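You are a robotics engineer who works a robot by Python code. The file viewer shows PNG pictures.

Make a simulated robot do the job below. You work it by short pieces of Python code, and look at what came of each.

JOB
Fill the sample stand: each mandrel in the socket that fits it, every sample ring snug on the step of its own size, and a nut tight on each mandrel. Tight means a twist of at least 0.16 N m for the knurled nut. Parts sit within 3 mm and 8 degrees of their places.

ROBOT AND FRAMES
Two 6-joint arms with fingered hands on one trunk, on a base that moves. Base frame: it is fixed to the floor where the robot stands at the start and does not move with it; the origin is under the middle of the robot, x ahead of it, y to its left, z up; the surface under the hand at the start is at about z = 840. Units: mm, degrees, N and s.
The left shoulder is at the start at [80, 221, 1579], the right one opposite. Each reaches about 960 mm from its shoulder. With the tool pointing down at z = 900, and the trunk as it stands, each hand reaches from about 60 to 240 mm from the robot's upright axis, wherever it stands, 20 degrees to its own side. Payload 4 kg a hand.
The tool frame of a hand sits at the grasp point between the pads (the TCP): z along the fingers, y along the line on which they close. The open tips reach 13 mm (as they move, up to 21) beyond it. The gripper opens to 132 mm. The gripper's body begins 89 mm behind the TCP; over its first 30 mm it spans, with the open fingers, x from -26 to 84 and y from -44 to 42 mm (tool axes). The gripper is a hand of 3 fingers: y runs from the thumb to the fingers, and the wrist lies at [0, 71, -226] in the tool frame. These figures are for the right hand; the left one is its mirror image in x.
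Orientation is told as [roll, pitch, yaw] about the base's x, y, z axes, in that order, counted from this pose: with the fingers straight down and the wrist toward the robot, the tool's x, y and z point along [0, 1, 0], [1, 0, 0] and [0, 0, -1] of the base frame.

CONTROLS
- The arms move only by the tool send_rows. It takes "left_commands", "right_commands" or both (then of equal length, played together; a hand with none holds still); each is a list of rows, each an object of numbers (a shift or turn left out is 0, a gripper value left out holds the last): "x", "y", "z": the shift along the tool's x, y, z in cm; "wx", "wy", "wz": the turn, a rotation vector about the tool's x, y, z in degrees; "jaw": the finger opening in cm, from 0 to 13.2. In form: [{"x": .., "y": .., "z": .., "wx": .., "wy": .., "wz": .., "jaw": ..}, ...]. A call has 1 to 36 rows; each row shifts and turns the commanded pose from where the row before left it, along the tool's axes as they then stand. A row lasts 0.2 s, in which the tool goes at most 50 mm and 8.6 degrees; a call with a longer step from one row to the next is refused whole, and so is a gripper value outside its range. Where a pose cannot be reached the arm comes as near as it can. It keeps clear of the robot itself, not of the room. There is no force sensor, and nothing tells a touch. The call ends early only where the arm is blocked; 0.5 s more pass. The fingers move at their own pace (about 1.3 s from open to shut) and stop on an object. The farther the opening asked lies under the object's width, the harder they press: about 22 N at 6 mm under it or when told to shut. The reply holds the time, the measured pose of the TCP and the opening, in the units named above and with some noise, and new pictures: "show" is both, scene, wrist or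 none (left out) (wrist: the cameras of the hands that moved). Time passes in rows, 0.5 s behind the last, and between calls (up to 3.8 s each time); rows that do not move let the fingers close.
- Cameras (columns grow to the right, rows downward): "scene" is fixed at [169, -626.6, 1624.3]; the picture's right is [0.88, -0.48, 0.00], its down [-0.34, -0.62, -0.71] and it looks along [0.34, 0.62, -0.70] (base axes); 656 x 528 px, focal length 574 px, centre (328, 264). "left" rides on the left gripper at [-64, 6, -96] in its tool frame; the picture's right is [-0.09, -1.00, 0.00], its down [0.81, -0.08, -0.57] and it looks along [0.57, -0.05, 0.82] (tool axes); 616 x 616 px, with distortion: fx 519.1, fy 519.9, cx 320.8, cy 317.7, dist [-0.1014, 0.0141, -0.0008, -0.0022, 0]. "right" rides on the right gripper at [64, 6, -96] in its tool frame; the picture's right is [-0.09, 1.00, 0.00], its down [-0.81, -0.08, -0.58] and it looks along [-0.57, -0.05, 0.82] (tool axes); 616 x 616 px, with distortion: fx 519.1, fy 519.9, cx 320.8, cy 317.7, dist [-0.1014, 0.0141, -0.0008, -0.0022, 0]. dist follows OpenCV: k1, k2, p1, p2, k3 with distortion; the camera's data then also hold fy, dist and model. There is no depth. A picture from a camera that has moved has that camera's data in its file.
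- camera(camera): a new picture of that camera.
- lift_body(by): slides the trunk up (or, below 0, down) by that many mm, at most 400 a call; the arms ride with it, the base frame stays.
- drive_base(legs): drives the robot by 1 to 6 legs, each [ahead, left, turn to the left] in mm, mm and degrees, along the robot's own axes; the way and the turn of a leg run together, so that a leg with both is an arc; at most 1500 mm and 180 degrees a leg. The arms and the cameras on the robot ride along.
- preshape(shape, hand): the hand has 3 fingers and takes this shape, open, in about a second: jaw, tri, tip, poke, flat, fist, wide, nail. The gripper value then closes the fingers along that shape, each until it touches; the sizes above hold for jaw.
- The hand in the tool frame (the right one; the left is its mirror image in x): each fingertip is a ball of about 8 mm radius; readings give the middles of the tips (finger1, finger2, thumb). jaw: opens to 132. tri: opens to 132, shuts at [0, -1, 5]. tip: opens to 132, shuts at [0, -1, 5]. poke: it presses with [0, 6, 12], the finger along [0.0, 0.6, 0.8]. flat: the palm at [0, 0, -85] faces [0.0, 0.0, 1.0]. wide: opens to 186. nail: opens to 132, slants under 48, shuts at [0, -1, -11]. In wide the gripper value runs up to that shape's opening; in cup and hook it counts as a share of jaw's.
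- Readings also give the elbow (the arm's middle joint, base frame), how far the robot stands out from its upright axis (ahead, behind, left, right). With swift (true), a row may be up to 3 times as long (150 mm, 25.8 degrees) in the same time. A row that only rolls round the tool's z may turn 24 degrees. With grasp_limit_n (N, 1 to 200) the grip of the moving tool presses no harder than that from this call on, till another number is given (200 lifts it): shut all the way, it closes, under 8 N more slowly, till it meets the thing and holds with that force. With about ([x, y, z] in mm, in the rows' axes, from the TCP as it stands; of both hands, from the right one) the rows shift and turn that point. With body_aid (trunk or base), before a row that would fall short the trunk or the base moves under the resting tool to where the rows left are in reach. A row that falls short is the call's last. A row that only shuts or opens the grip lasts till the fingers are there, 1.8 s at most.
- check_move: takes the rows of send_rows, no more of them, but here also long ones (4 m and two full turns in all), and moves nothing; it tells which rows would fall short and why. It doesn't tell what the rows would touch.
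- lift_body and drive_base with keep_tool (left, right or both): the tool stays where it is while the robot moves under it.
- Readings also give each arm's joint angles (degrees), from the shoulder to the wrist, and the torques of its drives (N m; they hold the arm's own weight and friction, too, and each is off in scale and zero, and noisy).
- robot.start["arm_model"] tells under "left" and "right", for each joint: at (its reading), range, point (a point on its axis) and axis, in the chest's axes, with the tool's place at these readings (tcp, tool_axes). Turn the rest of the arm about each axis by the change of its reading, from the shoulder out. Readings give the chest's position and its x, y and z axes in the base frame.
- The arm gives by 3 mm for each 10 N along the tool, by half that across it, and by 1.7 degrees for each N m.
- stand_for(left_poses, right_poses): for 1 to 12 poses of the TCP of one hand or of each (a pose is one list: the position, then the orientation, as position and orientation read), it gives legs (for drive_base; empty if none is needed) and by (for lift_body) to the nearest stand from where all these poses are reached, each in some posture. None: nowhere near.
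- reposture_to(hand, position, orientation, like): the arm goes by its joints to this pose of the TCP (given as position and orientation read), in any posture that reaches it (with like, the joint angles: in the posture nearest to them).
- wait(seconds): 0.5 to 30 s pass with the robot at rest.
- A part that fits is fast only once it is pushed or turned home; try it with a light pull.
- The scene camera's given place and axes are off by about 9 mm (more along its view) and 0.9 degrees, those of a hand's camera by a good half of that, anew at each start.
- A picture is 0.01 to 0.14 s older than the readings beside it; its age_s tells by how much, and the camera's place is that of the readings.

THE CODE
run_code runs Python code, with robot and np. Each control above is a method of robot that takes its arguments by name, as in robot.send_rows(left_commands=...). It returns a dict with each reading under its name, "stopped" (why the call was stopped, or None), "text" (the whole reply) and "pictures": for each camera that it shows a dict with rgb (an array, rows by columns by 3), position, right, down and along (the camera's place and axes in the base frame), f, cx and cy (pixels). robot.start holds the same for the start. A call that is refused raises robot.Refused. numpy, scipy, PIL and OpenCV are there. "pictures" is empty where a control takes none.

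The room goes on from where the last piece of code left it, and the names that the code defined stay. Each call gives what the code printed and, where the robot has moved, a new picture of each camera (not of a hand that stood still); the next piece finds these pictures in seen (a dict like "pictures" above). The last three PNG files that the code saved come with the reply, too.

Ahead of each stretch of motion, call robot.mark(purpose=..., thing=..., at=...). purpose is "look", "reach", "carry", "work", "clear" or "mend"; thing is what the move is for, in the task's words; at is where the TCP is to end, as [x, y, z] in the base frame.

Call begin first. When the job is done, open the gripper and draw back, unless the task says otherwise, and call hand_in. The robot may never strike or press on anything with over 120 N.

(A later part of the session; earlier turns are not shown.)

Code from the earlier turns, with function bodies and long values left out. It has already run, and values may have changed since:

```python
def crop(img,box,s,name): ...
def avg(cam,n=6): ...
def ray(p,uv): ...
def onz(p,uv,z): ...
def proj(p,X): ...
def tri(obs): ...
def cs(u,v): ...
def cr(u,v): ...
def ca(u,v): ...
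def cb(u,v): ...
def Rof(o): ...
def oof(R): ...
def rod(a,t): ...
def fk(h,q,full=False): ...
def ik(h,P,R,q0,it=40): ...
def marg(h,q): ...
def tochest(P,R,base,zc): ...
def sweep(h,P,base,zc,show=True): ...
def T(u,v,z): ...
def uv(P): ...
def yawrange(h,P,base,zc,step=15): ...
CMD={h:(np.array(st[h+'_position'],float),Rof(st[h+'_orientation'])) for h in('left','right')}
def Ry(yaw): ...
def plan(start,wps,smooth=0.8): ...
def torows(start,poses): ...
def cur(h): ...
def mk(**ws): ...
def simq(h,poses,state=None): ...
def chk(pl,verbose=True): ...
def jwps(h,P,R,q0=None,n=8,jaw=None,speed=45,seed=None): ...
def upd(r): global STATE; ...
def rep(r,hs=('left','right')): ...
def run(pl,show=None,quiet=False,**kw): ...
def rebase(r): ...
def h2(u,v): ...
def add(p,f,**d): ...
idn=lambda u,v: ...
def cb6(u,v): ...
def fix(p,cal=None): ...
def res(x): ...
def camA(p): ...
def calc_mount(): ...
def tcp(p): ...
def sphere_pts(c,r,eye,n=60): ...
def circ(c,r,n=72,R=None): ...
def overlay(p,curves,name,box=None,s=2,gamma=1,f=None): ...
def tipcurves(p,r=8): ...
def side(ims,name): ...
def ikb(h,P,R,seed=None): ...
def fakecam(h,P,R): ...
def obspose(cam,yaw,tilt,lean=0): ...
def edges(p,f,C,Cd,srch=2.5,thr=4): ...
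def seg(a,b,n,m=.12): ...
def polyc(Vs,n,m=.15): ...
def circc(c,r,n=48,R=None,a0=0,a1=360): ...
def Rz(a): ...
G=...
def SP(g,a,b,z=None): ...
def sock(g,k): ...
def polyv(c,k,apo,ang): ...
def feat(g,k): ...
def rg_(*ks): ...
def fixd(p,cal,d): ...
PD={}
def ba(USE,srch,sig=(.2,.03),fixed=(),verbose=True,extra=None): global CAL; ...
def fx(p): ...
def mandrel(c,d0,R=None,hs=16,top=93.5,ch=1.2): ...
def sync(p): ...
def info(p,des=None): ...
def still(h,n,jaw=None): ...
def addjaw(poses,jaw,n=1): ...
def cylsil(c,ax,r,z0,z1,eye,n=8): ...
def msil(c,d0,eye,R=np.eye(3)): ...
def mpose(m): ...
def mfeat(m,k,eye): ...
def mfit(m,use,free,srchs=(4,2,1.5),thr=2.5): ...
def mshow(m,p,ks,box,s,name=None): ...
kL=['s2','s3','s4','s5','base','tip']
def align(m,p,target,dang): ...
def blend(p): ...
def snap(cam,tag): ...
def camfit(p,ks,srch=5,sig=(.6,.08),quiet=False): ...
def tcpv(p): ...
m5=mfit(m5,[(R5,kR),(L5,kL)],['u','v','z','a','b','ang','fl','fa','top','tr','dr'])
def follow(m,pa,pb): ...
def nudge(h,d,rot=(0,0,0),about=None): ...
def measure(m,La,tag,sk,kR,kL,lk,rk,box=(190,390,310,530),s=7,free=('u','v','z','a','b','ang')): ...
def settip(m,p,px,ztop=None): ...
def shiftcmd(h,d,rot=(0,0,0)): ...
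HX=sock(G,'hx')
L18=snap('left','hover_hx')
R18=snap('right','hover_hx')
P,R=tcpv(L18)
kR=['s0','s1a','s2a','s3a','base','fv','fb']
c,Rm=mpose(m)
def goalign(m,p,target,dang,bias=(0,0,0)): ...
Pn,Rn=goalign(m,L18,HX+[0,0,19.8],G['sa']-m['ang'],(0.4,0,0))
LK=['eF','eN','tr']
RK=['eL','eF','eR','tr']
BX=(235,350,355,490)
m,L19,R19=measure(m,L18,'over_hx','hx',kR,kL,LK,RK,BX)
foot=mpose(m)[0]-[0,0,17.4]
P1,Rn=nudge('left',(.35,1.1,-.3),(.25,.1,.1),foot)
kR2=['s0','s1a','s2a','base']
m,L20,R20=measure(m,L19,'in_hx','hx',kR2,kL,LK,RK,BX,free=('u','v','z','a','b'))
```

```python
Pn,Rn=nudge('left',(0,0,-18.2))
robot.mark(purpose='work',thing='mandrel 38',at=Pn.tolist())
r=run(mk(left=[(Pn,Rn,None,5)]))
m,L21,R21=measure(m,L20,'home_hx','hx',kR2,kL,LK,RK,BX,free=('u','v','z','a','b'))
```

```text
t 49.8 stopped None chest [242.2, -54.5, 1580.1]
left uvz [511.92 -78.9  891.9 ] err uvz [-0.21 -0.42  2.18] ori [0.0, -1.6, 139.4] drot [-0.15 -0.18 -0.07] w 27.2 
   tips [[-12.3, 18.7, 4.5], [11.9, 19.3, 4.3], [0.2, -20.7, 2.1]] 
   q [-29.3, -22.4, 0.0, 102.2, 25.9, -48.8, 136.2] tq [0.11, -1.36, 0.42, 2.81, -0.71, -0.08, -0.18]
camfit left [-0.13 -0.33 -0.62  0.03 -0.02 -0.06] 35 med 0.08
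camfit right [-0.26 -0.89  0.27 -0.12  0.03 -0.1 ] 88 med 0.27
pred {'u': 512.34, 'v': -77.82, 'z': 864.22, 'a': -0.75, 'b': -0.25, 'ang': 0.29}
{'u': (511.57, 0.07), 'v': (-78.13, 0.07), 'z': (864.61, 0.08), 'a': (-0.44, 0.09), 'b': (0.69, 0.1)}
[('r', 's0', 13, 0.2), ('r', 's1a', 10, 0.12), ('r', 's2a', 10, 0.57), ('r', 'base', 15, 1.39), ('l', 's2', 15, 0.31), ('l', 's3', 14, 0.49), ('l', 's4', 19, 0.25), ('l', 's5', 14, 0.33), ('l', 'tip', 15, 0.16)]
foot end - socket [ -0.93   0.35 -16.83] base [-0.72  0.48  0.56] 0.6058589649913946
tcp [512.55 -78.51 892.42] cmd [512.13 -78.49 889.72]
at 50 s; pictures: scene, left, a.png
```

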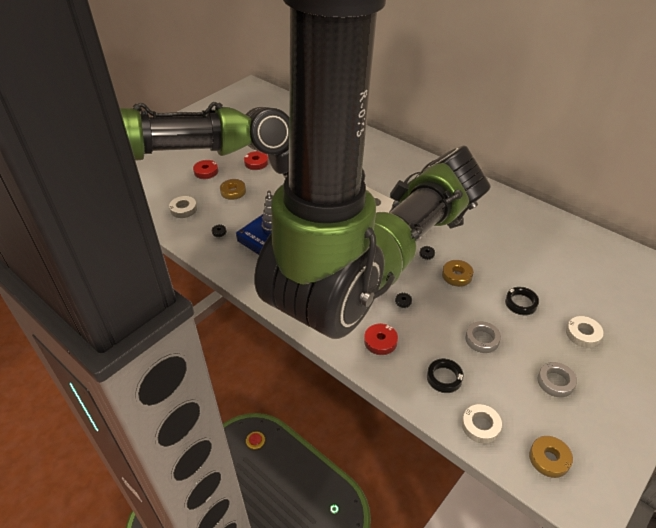

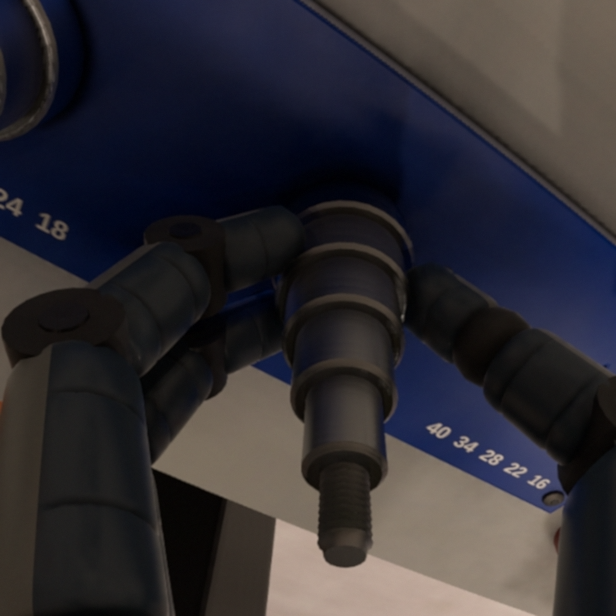

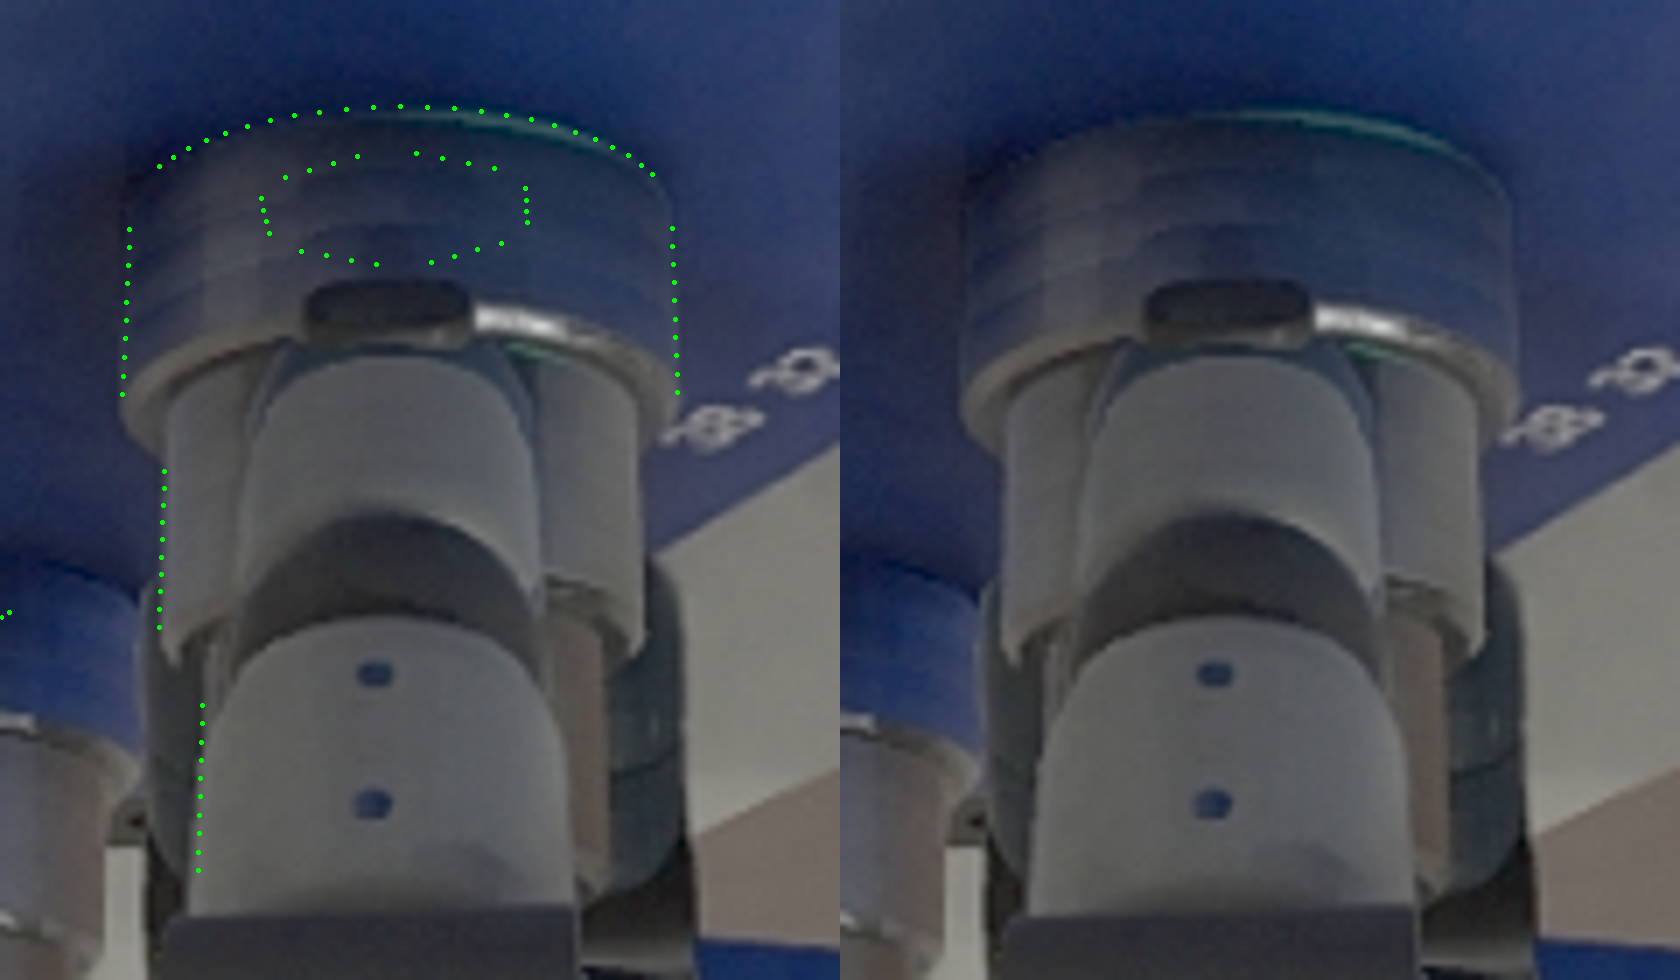

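```python
Pn,Rn=nudge('left',(0,0,2.5))
robot.mark(purpose='clear',thing='mandrel 38',at=(Pn+[0,0,85]).tolist())
r=run({'left':[(Pn,Rn,15),(Pn,Rn,48)]},quiet=True)
shiftcmd('left',(.3,-.6,-.3),(-.1,-.1,0))
shiftcmd('right',(.3,-.4,.8),(0,-.25,-.05))
P0,R0_=CMD['left']
Rg=Ry(90); Pg=T(712.0,13.3,891.5)-Rg@np.array([0.2,.5,0])
Po,Ro=obspose(T(628,-392,975),-145,25)
pl=mk(left=[(P0+[0,0,50],None,48,25),(P0+T(20,8,88),None,50,35),(Pg+T(-20,-8,92),Rg,50,45),(Pg+[0,0,55],Rg,50,30),(Pg,Rg,50,18)],right=[(Po,Ro,76,12)])
chk(pl,False)
pl['left']=addjaw(pl['left'],15); pl['right']=addjaw(pl['right'],76)
robot.mark(purpose='reach',thing='mandrel 40',at=Pg.tolist())
r=run(pl)
L22=snap('left','grip_m1');R22=snap('right','obs3'); info(L22);info(R22)
```

```text
check: every row is in reach
left fingertips at the last pose, as now bent (base frame): [[664.0, 293.0, 885.0], [641.0, 284.0, 885.0], [675.0, 229.0, 886.0]]
right fingertips at the last pose, as now bent (base frame): [[629.0, -132.0, 904.0], [611.0, -120.0, 914.0], [673.0, -49.0, 910.0]]
left 15 max err 0.0 min margin 23 end [ -1.  10.  70.  41. -82.  83.]
right 15 max err 0.0 min margin 27 end [ 14. -11.  93.  46. -74. 130.]
t 55.9 stopped None chest [245.8, -54.9, 1579.0]
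left uvz [711.6   13.56 889.2 ] err uvz [-0.6   0.76 -2.3 ] ori [0.2, 0.0, 110.5] drot [-0.   0.2  0.2] w 27.6 
   tips [[-12.0, 21.2, 5.4], [11.9, 21.3, 5.0], [-0.4, -20.6, 3.5]] 
   q [-0.5, 8.6, 0.0, 71.1, 40.4, -82.0, 83.7] tq [-0.82, 12.06, 0.28, 6.38, 0.09, -0.15, 0.07]
right uvz [ 576.73 -307.81  913.8 ] err uvz [ 0.25  0.16 -0.71] ori [-24.8, 0.3, -124.6] drot [ 0.01 -0.36  0.1 ] w 76.1 
   tips [[12.1, 46.2, 5.1], [-11.8, 46.6, 5.2], [0.1, -47.7, 3.8]] 
   q [14.2, -12.6, 0.0, 94.4, 46.6, -73.6, 129.7] tq [0.14, 4.5, -0.63, 4.52, 0.5, -0.09, -0.03]
left grip_m1 tcp [711.53  13.61 888.91] err [-0.67  0.81 -2.59] drot [0.03 0.25 0.2 ] yaw 90.2
right obs3 tcp [ 576.48 -307.44  913.62] err [-0.    0.53 -0.89] drot [ 0.02 -0.35  0.04] yaw -145.0
at 56 s; pictures: scene, right, left
```

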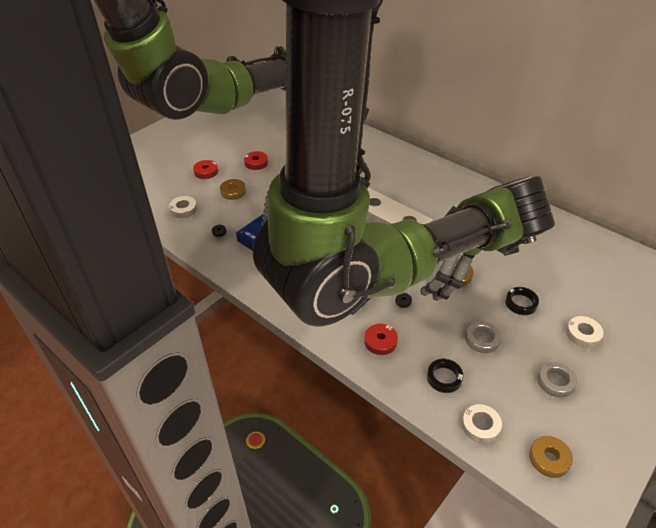

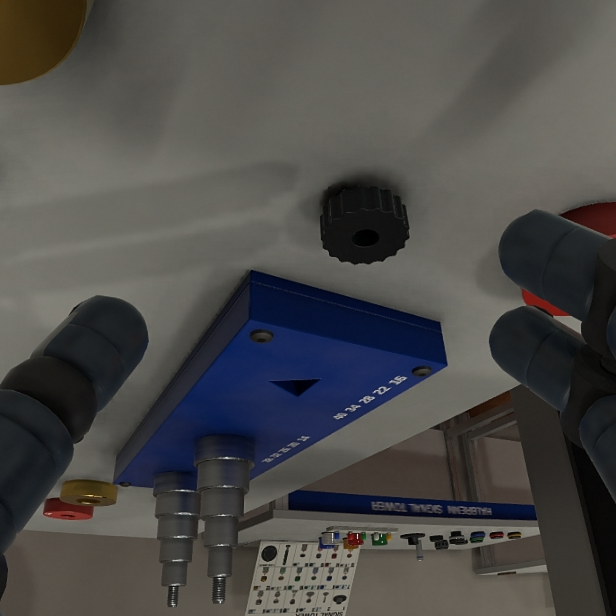

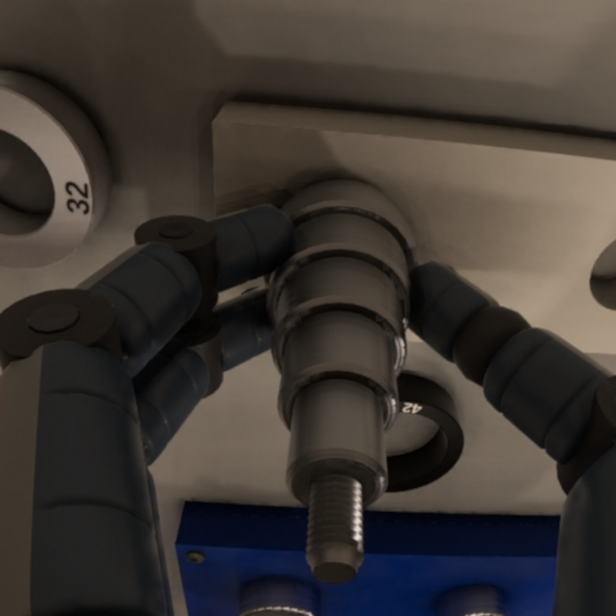

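```python
TR=sock(G,'tr')
shiftcmd('left',(0,.4,-1.2),(0,.15,.1))
P0,Rg=CMD['left']; Ph=TR+[0,0,63]-Rg@np.array([0.8,1.0,0])
robot.mark(purpose='carry',thing='mandrel 40',at=Ph.tolist())
pl={'left':plan(cur('left'),[(P0+[0,0,24],None,None,12),(P0+T(-5,-5,48),None,None,22),(T(635,-115,940),None,None,42),(T(570,-168,935),None,None,35),(Ph,None,None,28)])}
chk(pl,False)
r=run(pl)
L23=snap('left','hover_tr');R23=snap('right','hover_tr'); info(L23);info(R23)
LK=['eF','eN','eR'];RK=['eL','eF','eR','eN']
camfit(R23,RK+['tr']);camfit(L23,LK)
overlay(R23,[],'a.png',(220,350,380,550),6,.6)
```

```text
check: every row is in reach
left fingertips at the last pose, as now bent (base frame): [[548.0, 34.0, 922.0], [526.0, 26.0, 922.0], [552.0, -9.0, 924.0]]
left 14 max err 0.0 min margin 28 end [-40. -12.  99.  33. -64. 121.]
t 59.2 stopped None chest [245.5, -55.4, 1579.0]
left uvz [ 514.95 -180.25  928.4 ] err uvz [ 0.8  -0.63  1.34] ori [0.2, 0.1, 110.5] drot [-0.1   0.05  0.1 ] w 27.2 
   tips [[-12.0, 21.2, 5.4], [11.9, 21.3, 5.0], [0.3, -20.4, 3.3]] 
   q [-41.0, -12.3, 0.0, 100.3, 33.0, -63.4, 122.4] tq [-1.21, 6.45, 0.38, 8.62, 0.38, 0.36, 0.04]
left hover_tr tcp [ 513.8  -179.63  928.41] err [-0.35 -0.02  1.35] drot [-0.03  0.09  0.07] yaw 90.2
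right hover_tr tcp [ 576.82 -307.62  913.35] err [ 0.34  0.35 -1.16] drot [-0.01 -0.29  0.04] yaw -145.0
camfit right [ 0.3  -0.43  1.18  0.01 -0.02  0.  ] 118 med 0.20
camfit left [ 0.05  0.25  0.36 -0.01  0.02 -0.03] 37 med 0.10
at 59 s; pictures: scene, left, a.png
```

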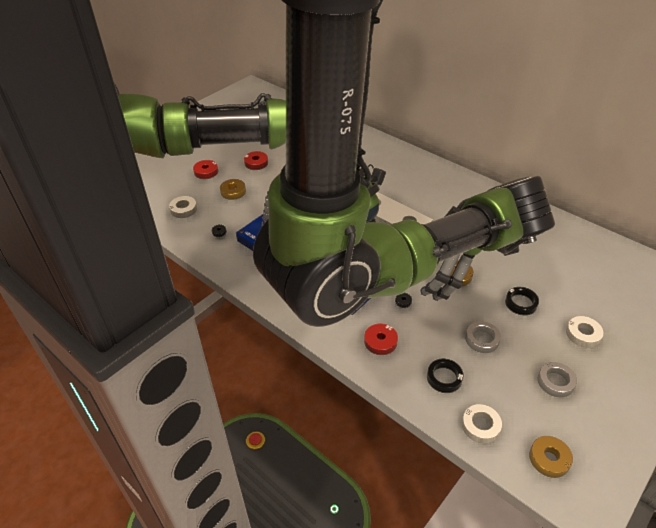

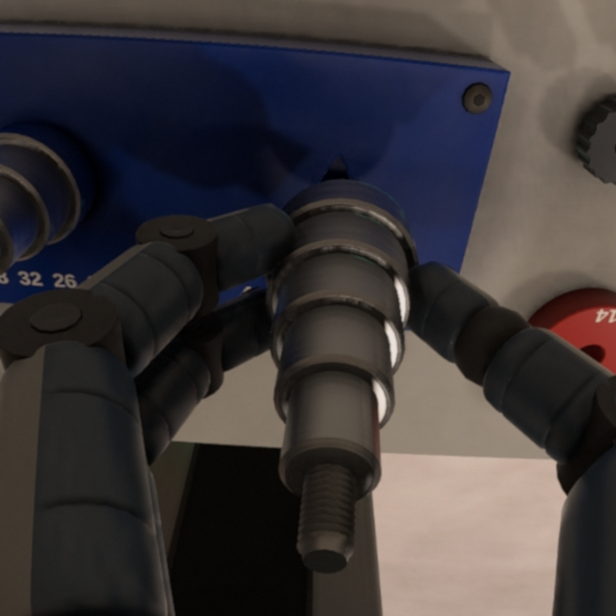

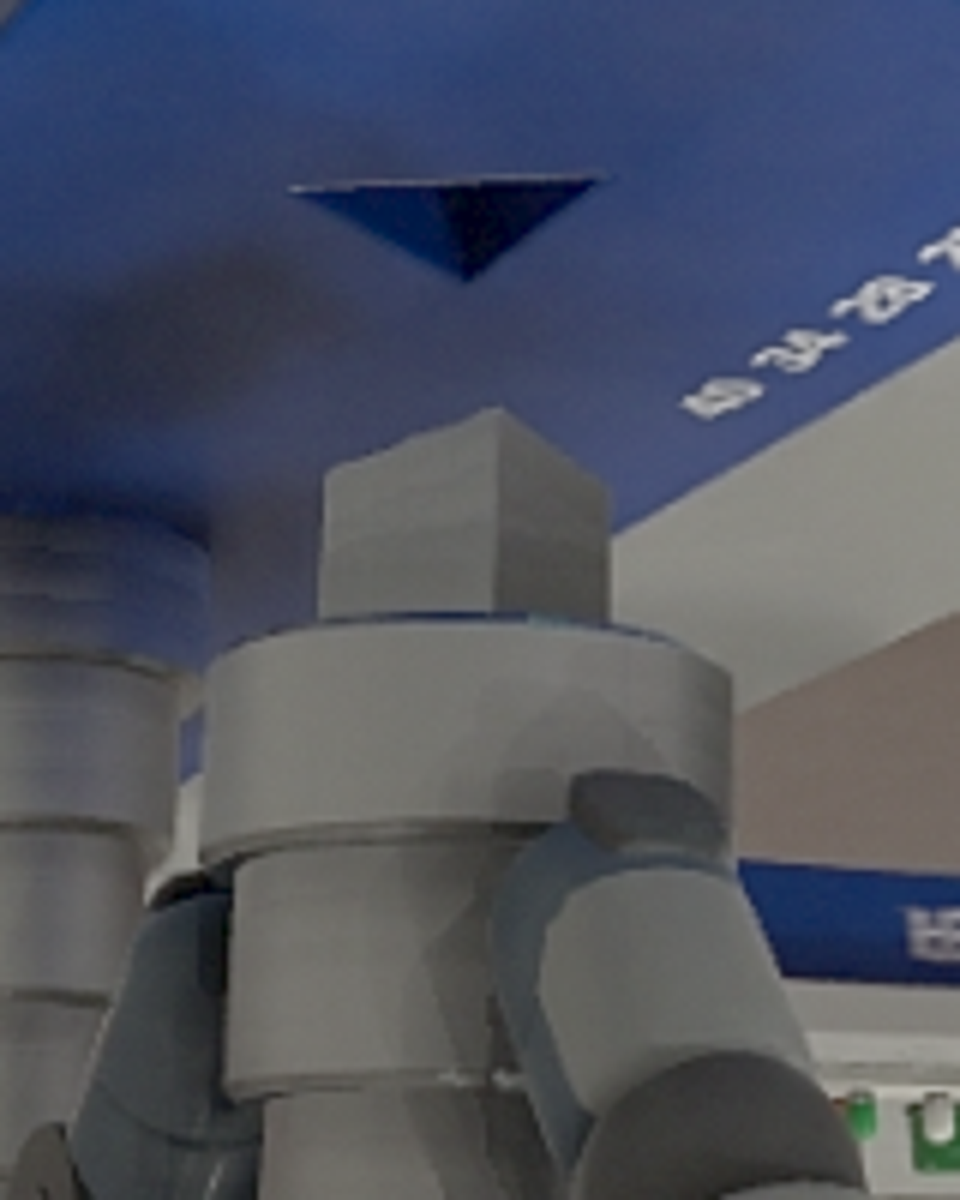

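```python
P,R=tcpv(L23); c=uv(P+R@[0.8,1,28])
m=dict(m5,u=c[0],v=c[1],z=c[2],a=0,b=0,ang=51,d0=40,k='tr',fa=6.7,fl=17.4)
m=settip(m,L23,(325.5,561))
m=mfit(m,[(R23,kR),(L23,kL)],['u','v','z','a','b','ang'],(5,4,3))
m=mfit(m,[(R23,kR),(L23,kL)],['u','v','z','a','b','ang','fa','fl'],(2,1.5))
side([mshow(m,R23,kR,(230,360,350,550),5),mshow(m,L23,kL,(240,160,440,590),2.2)],'a.png')
c,Rm=mpose(m); print('foot end - socket',uv(c-Rm[:,2]*m['fl']-TR)); print(uv(tcpv(L23)[0]-CMD['left'][0]))
Pn,Rn=goalign(m,L23,TR+[0,0,20.5],G['sa']-m['ang'],(0,0,0))
pl=mk(left=[(Pn,Rn,None,10)]); chk(pl)
```

```text
{'u': (512.99, 0.09), 'v': (-179.52, 0.1), 'z': (902.47, 0.1), 'a': (-3.37, 0.08), 'b': (1.77, 0.12), 'ang': (51.34, 0.74)}
[('r', 's0', 17, 0.43), ('r', 's1a', 10, 0.44), ('r', 's2a', 10, 0.56), ('r', 's3a', 5, 2.54), ('r', 'base', 24, 0.73), ('r', 'fv', 29, 0.18), ('r', 'fb', 16, 0.14), ('l', 's2', 19, 0.45), ('l', 's3', 20, 0.44), ('l', 's4', 19, 0.3), ('l', 's5', 19, 0.22), ('l', 'base', 21, 0.61), ('l', 'tip', 24, 0.53)]
{'u': (513.06, 0.03), 'v': (-179.66, 0.04), 'z': (902.22, 0.05), 'a': (-3.44, 0.03), 'b': (1.46, 0.05), 'ang': (51.21, 0.26), 'fa': (6.65, 0.03), 'fl': (17.24, 0.09)}
[('r', 's0', 20, 0.44), ('r', 's1a', 10, 0.21), ('r', 's2a', 10, 0.19), ('r', 's3a', 8, 0.25), ('r', 'base', 24, 1.09), ('r', 'fv', 29, 0.11), ('r', 'fb', 16, 0.06), ('l', 's2', 20, 0.28), ('l', 's3', 18, 0.17), ('l', 's4', 18, 0.29), ('l', 's5', 18, 0.24), ('l', 'base', 19, 0.31), ('l', 'tip', 24, 0.38)]
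foot end - socket [-0.73 -2.08 20.96]
[-0.77 -0.15  1.22]
check: every row is in reach
left fingertips at the last pose, as now bent (base frame): [[564.0, 22.0, 906.0], [543.0, 34.0, 905.0], [533.0, -7.0, 905.0]]
left 9 max err 0.0 min margin 23 end [-40.  -4.  90.  36. -92.  78.]
  j6 [-64, -67, -71, -76, -80, -84, -88, -91, -91]
at 59 s; pictures: scene, a.png
```

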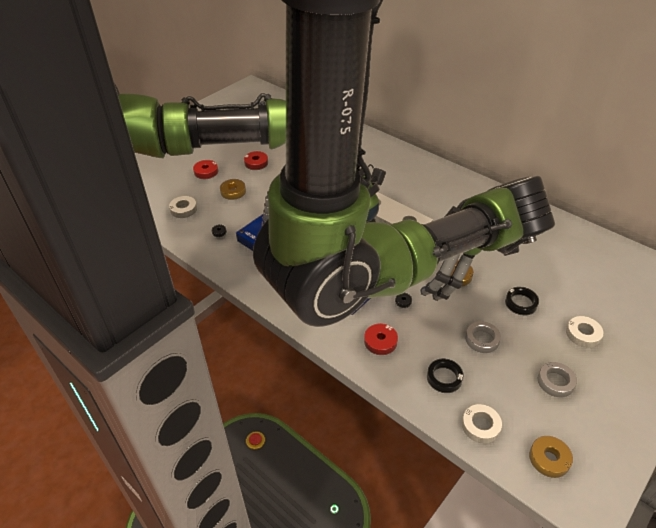

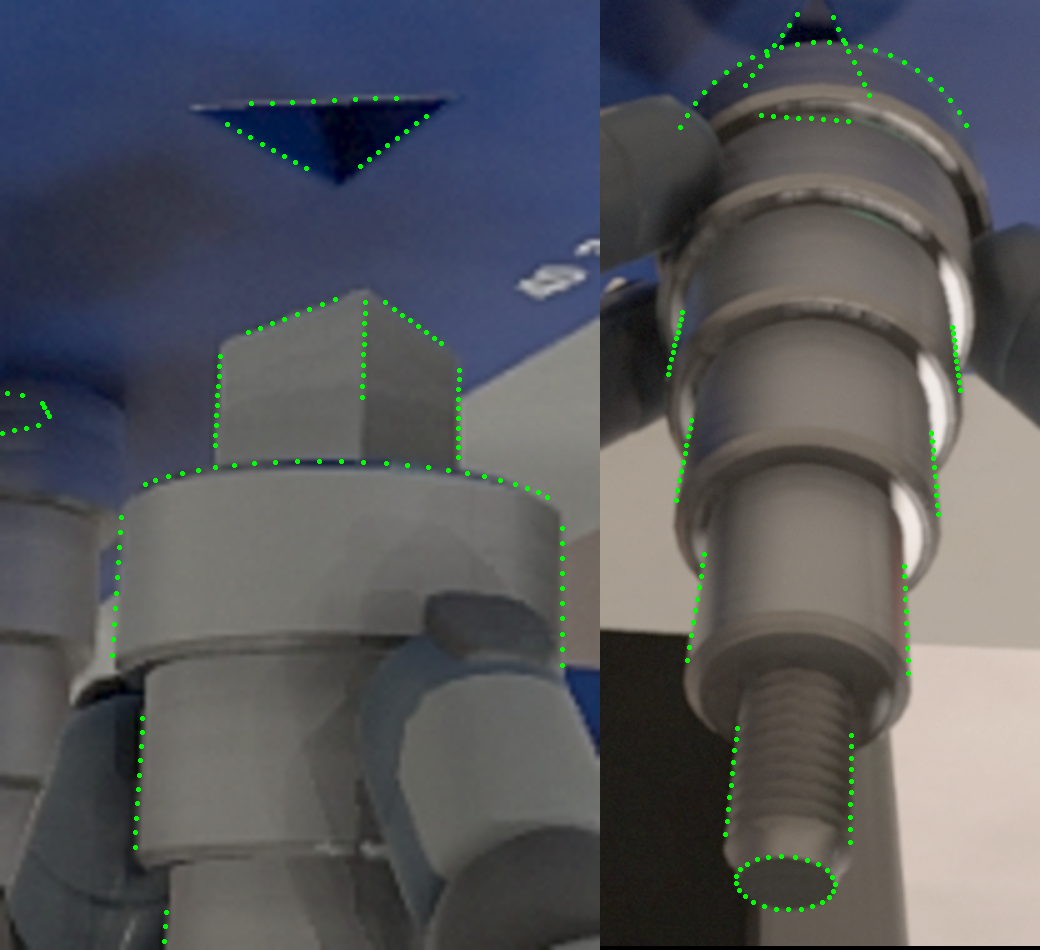

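```python
robot.mark(purpose='carry',thing='mandrel 40',at=Pn.tolist())
r=run(pl)
BX=(235,355,355,495)
m,L24,R24=measure(m,L23,'over_tr','tr',kR,kL,LK,RK,BX)
```

```text
t 61.3 stopped None chest [244.5, -55.5, 1578.5]
left uvz [ 513.39 -179.57  910.1 ] err uvz [ 0.77 -0.31  0.76] ori [-1.1, -3.4, 59.9] drot [0.14 0.16 0.07] w 26.2 
   tips [[-12.0, 21.2, 5.4], [11.9, 21.3, 5.0], [0.1, -20.9, 3.1]] 
   q [-40.5, -4.5, 0.0, 90.2, 36.1, -91.8, 78.4] tq [-1.2, 9.32, 0.38, 7.59, 0.32, -0.27, -0.03]
camfit left [ 0.23 -0.45  0.69  0.01 -0.01 -0.01] 54 med 0.08
camfit right [ 0.28 -0.41  0.87  0.01 -0.05 -0.01] 88 med 0.15
pred {'u': 514.46, 'v': -178.41, 'z': 883.24, 'a': 0.07, 'b': 0.05, 'ang': 0.58}
{'u': (514.66, 0.04), 'v': (-178.45, 0.04), 'z': (883.26, 0.07), 'a': (0.72, 0.05), 'b': (-0.4, 0.05), 'ang': (6.21, 0.65)}
[('r', 's0', 19, 0.19), ('r', 's1a', 7, 0.81), ('r', 's2a', 9, 0.53), ('r', 's3a', 10, 0.62), ('r', 'base', 24, 1.24), ('r', 'fv', 13, 0.13), ('r', 'fb', 8, 0.27), ('l', 's2', 18, 0.5), ('l', 's3', 13, 0.3), ('l', 's4', 17, 0.23), ('l', 's5', 19, 0.38), ('l', 'base', 23, 0.23), ('l', 'tip', 15, 0.52)]
foot end - socket [1.44 0.38 1.97] base [ 1.32  0.16 19.2 ] 0.6058589649913946
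tcp [ 512.98 -179.24  909.25] cmd [ 512.61 -179.26  909.34]
at 61 s; pictures: scene, left, a.png
```

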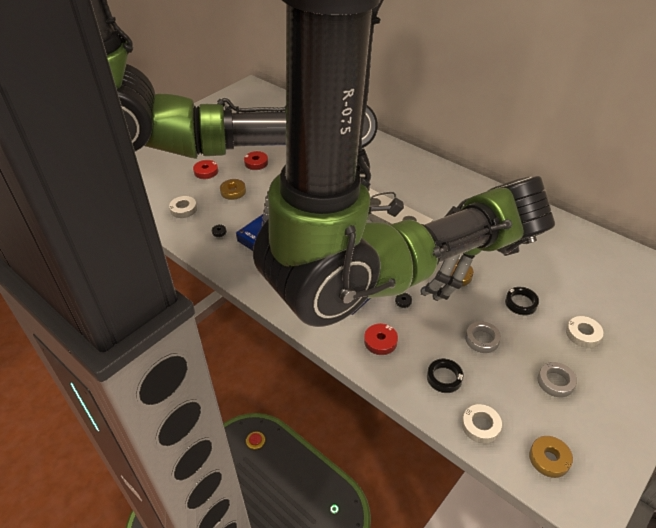

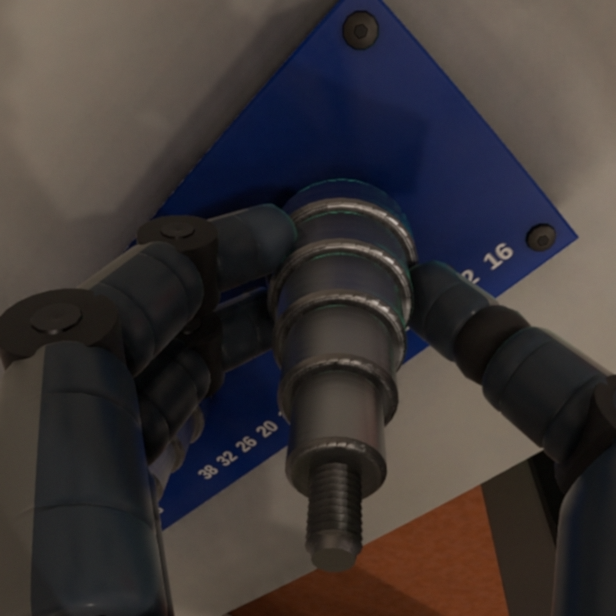

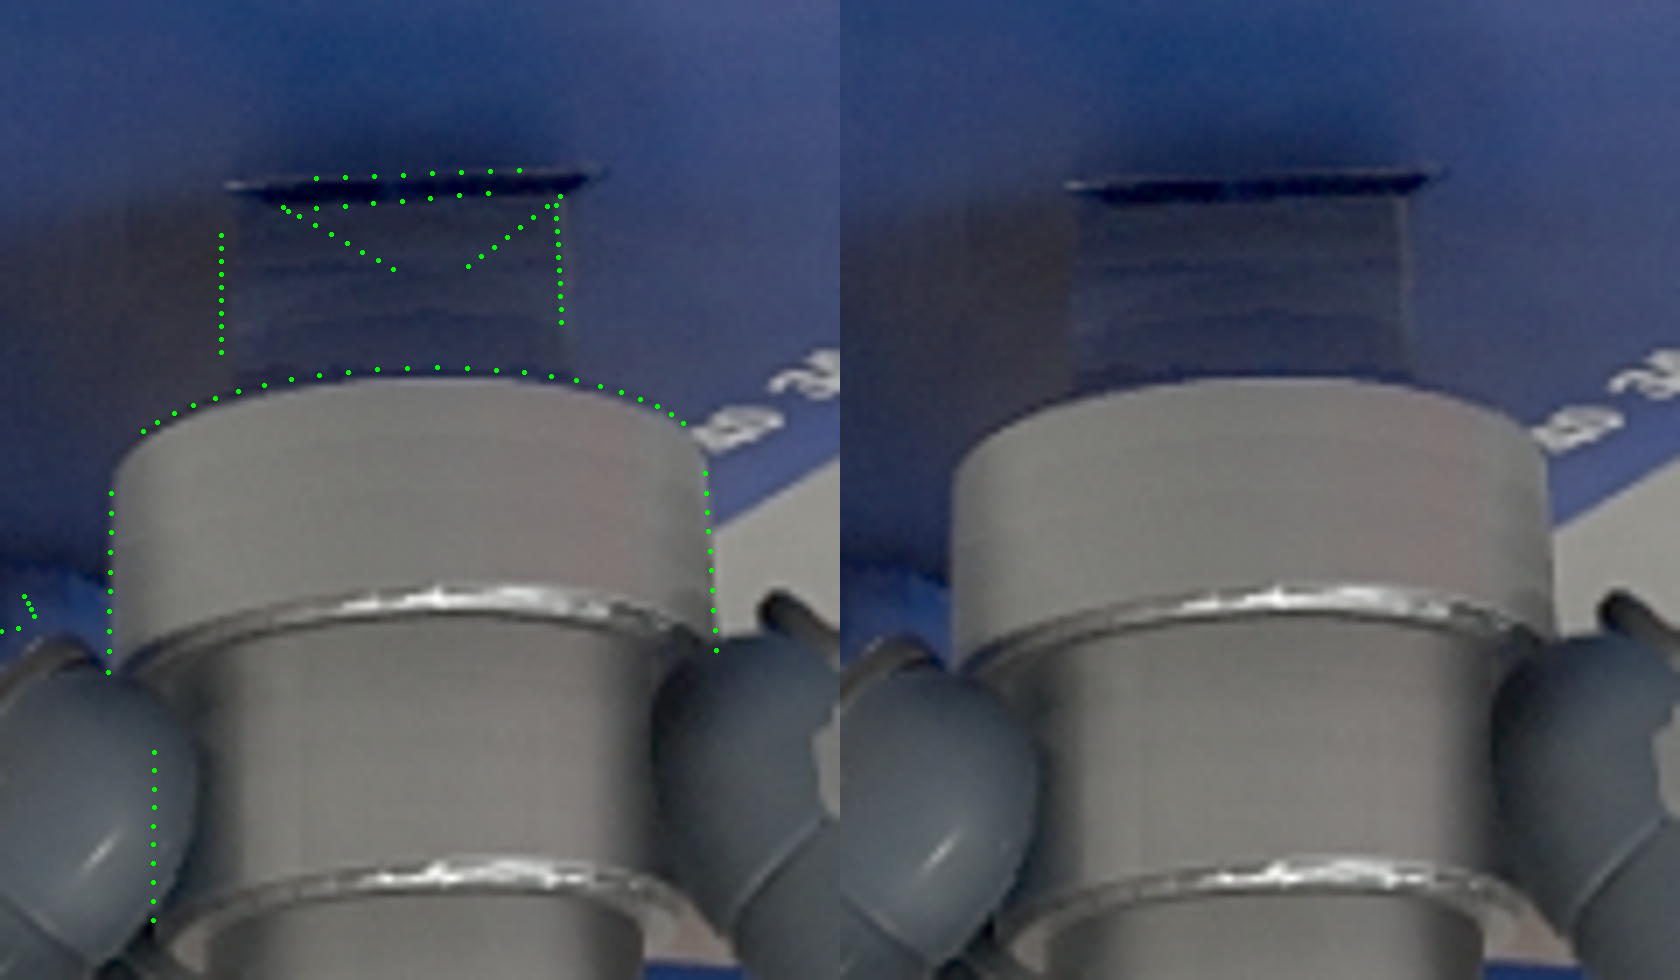

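```python
m.update(ang=.6); m=settip(m,L24,(333,559))
m=mfit(m,[(R24,['s0','s3','s2','base','fb']),(L24,kL)],['u','v','z','a','b'],(4,3,2,1.5))
c,Rm=mpose(m); print('foot end - socket',uv(c-Rm[:,2]*m['fl']-TR))
def enh(p,box,s,lo=None,hi=None):
    a=p['rgb'][box[1]:box[3],box[0]:box[2]].astype(float); lo=np.percentile(a,1,axis=(0,1)); hi=np.percentile(a,90,axis=(0,1))
    q=dict(p); q['rgb']=(np.clip((p['rgb']-lo)/(hi-lo),0,1)*255).astype(np.uint8); PD[id(q)]=PD.get(id(p),np.zeros(6)); return q
bx=(258,370,330,412); q=enh(R24,bx,1)
side([mshow(m,q,['fv','fb','base'],bx,12),overlay(q,[],None,bx,12,.8)],'a.png')
side([mshow(m,R24,['s0','s3','s2','base','fb'],(235,355,355,580),4),mshow(m,L24,kL,(240,160,440,590),2.2)],'b.png')
```

```text
{'u': (514.61, 0.04), 'v': (-178.45, 0.04), 'z': (883.13, 0.06), 'a': (0.67, 0.05), 'b': (-0.43, 0.05)}
[('r', 's0', 19, 0.11), ('r', 's3', 20, 0.28), ('r', 's2', 19, 0.47), ('r', 'base', 23, 1.41), ('r', 'fb', 8, 0.15), ('l', 's2', 19, 0.57), ('l', 's3', 13, 0.33), ('l', 's4', 17, 0.19), ('l', 's5', 18, 0.3), ('l', 'base', 23, 0.29), ('l', 'tip', 21, 0.38)]
foot end - socket [1.4  0.37 1.84]
at 61 s; pictures: a.png, b.png
```

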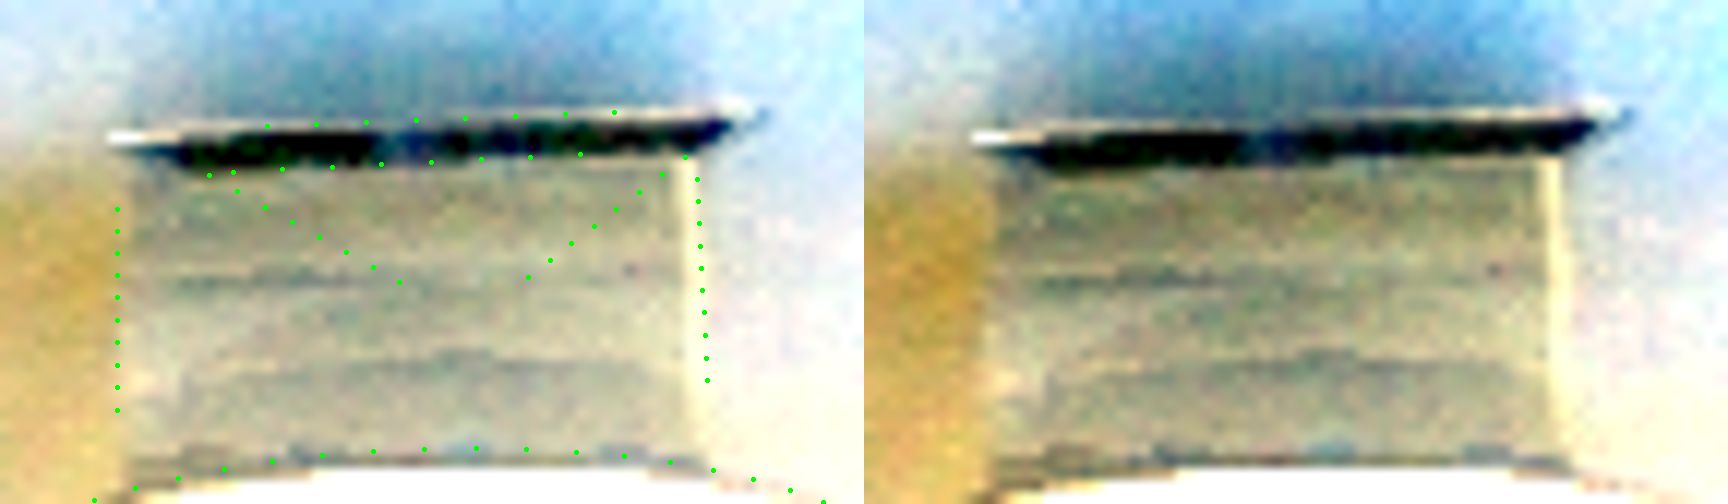

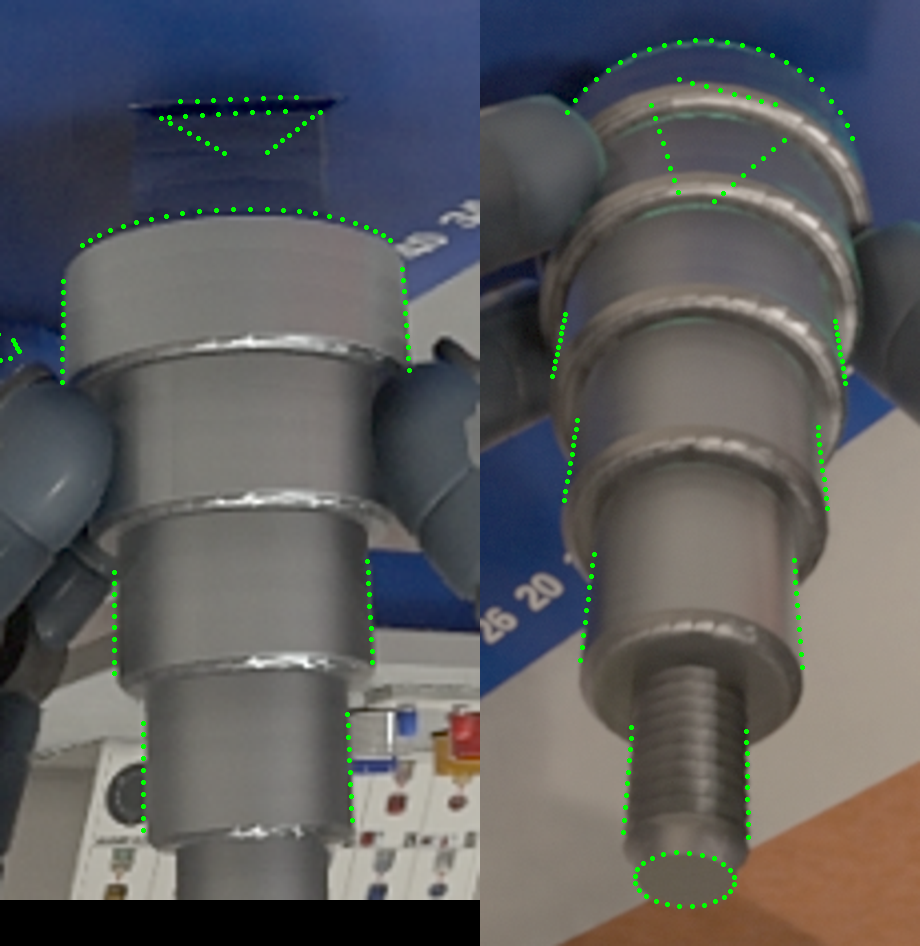

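```python
foot=c-Rm[:,2]*m['fl']
P1,Rn=nudge('left',(-1.55,-.35,-.4),(-.6,.4,.4),foot)
robot.mark(purpose='carry',thing='mandrel 40',at=(P1-[0,0,19]).tolist())
r=run({'left':[(P1,Rn,15),(P1-[0,0,.7],Rn,15),(P1-[0,0,2.4],Rn,15),(P1-[0,0,5.2],Rn,15)]})
kR3=['s0','s3','s2','base']
m,L25,R25=measure(m,L24,'in_tr','tr',kR3,kL,LK,RK,BX,free=('u','v','z','a','b'))
```

```text
t 62.4 stopped None chest [244.5, -55.4, 1578.5]
left uvz [ 511.78 -179.29  903.8 ] err uvz [ 0.41 -0.12  0.04] ori [-1.5, -3.0, 60.4] drot [ 0.18 -0.18  0.15] w 26.2 
   tips [[-12.0, 21.2, 5.4], [11.9, 21.3, 5.0], [0.1, -20.9, 3.1]] 
   q [-40.1, -4.7, 0.0, 89.4, 36.7, -90.7, 77.7] tq [-0.77, 9.43, 0.38, 7.41, 0.37, -0.16, -0.03]
camfit left [-0.23 -0.41  0.64  0.06 -0.01  0.04] 55 med 0.10
camfit right [ 0.16 -0.6   0.75 -0.02 -0.04 -0.04] 91 med 0.17
pred {'u': 513.36, 'v': -178.34, 'z': 877.67, 'a': 0.09, 'b': -0.32, 'ang': 1.0}
{'u': (513.47, 0.04), 'v': (-178.34, 0.04), 'z': (877.98, 0.07), 'a': (0.26, 0.05), 'b': (-0.22, 0.05)}
[('r', 's0', 17, 0.23), ('r', 's3', 20, 0.11), ('r', 's2', 19, 0.14), ('r', 'base', 24, 0.67), ('l', 's2', 17, 0.22), ('l', 's3', 12, 0.17), ('l', 's4', 16, 0.4), ('l', 's5', 19, 0.5), ('l', 'base', 22, 0.24), ('l', 'tip', 21, 0.87)]
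foot end - socket [ 0.19  0.36 -3.31] base [ 0.12  0.28 13.92] 0.6058589649913946
tcp [ 511.78 -178.87  903.79] cmd [ 511.37 -179.17  903.76]
at 62 s; pictures: scene, left, a.png
```

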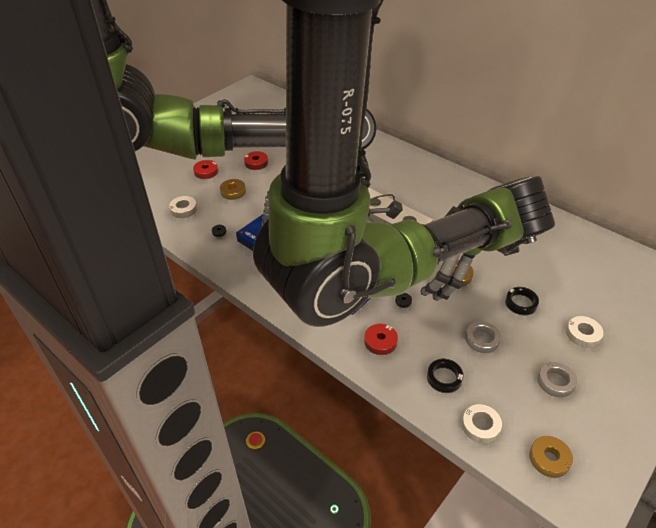

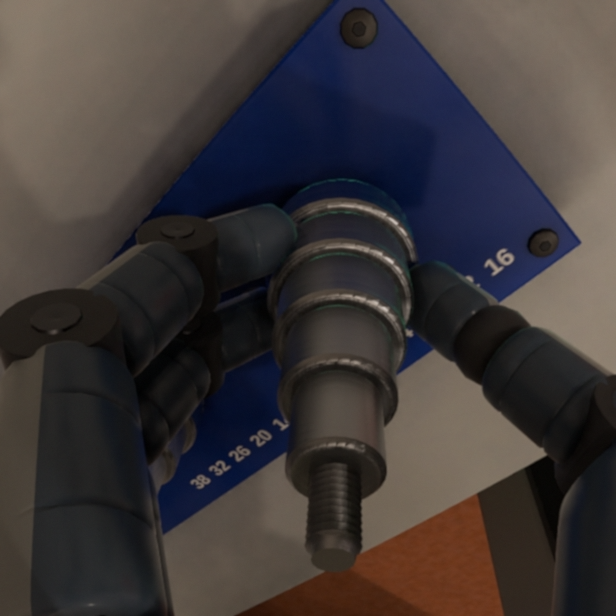

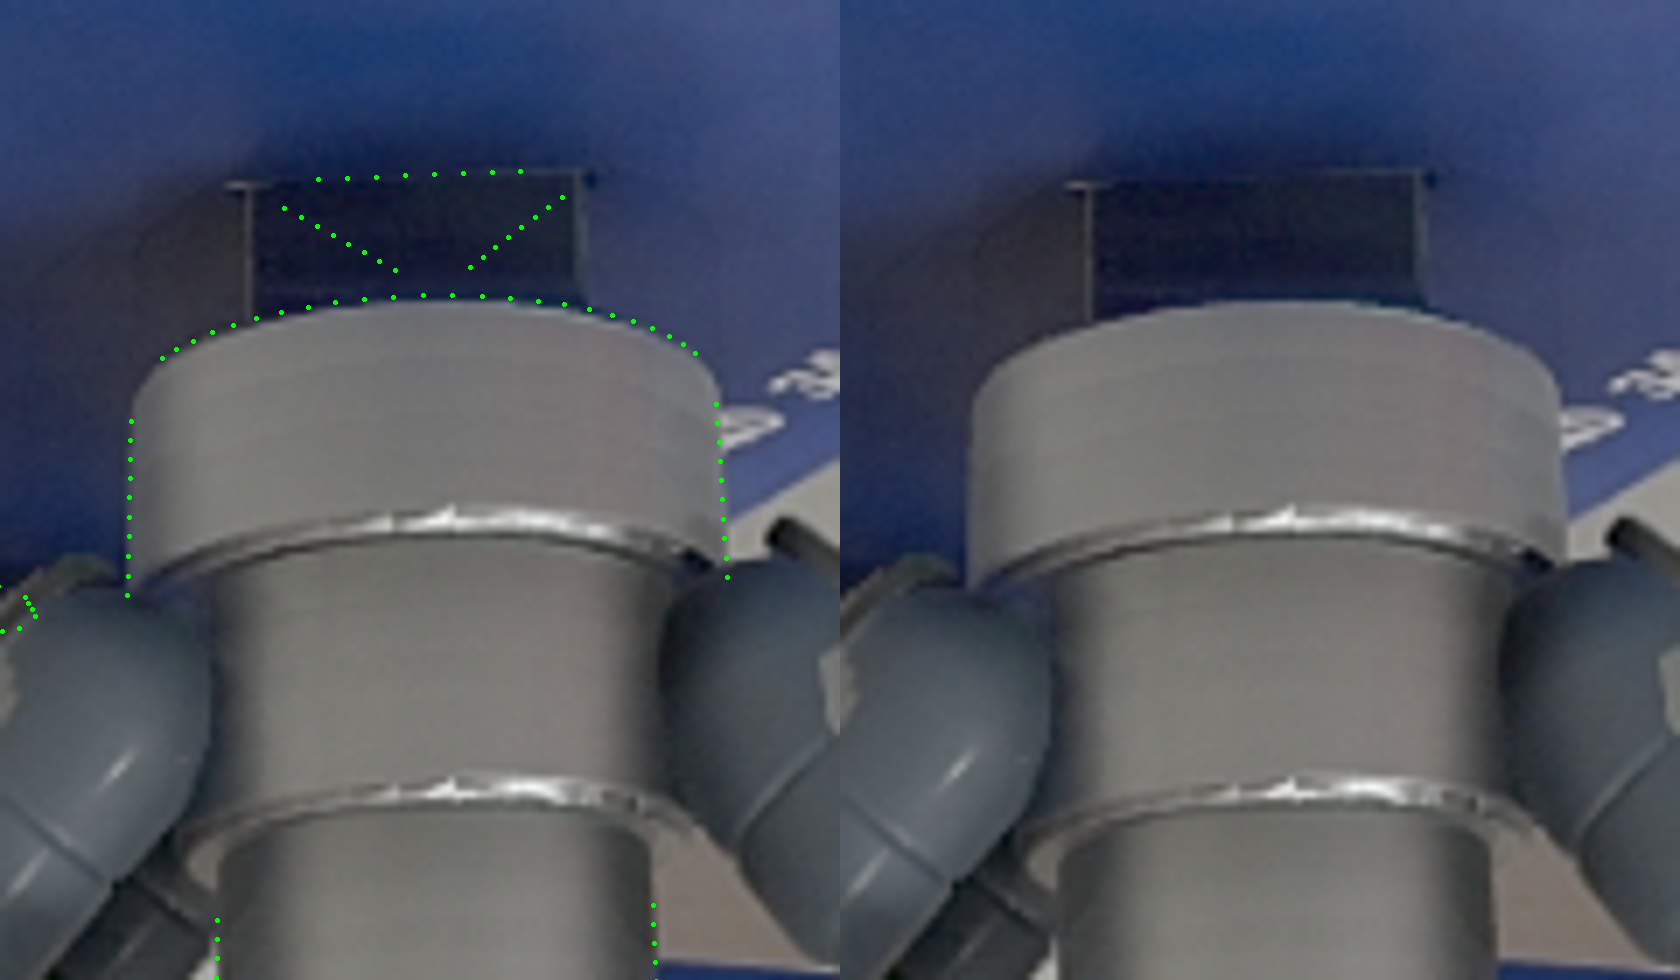

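```python
Pn,Rn=nudge('left',(-.1,-.1,-18.2))
robot.mark(purpose='work',thing='mandrel 40',at=Pn.tolist())
r=run(mk(left=[(Pn,Rn,None,5)]))
m,L26,R26=measure(m,L25,'home_tr','tr',kR3,kL,LK,RK,BX,free=('u','v','z','a','b'))
```

```text
t 64.0 stopped None chest [243.9, -54.7, 1578.8]
left uvz [ 512.74 -180.18  890.7 ] err uvz [ 1.46 -0.91  5.14] ori [-1.6, -3.0, 60.4] drot [ 0.1  -0.25  0.14] w 26.8 
   tips [[-12.0, 21.2, 5.4], [11.9, 21.3, 5.0], [0.1, -20.9, 3.1]] 
   q [-40.3, -4.1, 0.0, 86.5, 36.6, -88.7, 76.3] tq [-1.86, 6.65, 0.33, 4.06, 0.23, 0.14, -0.11]
camfit left [-0.35  0.31  0.69 -0.01 -0.03  0.01] 55 med 0.06
camfit right [ 0.22 -0.5   0.8  -0.01 -0.   -0.04] 87 med 0.18
pred {'u': 513.71, 'v': -178.88, 'z': 864.69, 'a': 0.25, 'b': -0.35, 'ang': 1.0}
{'u': (513.29, 0.09), 'v': (-178.88, 0.08), 'z': (864.74, 0.07), 'a': (0.13, 0.08), 'b': (0.03, 0.09)}
[('r', 's0', 5, 0.85), ('r', 's3', 19, 0.34), ('r', 's2', 20, 0.11), ('r', 'base', 15, 0.31), ('l', 's2', 17, 0.22), ('l', 's3', 18, 0.7), ('l', 's4', 18, 0.29), ('l', 's5', 19, 0.24), ('l', 'base', 4, 0.23), ('l', 'tip', 22, 0.43)]
foot end - socket [ -0.06  -0.23 -16.55] base [-0.05 -0.26  0.68] 0.6058589649913946
tcp [ 511.96 -179.41  890.5 ] cmd [ 511.27 -179.27  885.56]
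at 64 s; pictures: scene, left, a.png
```

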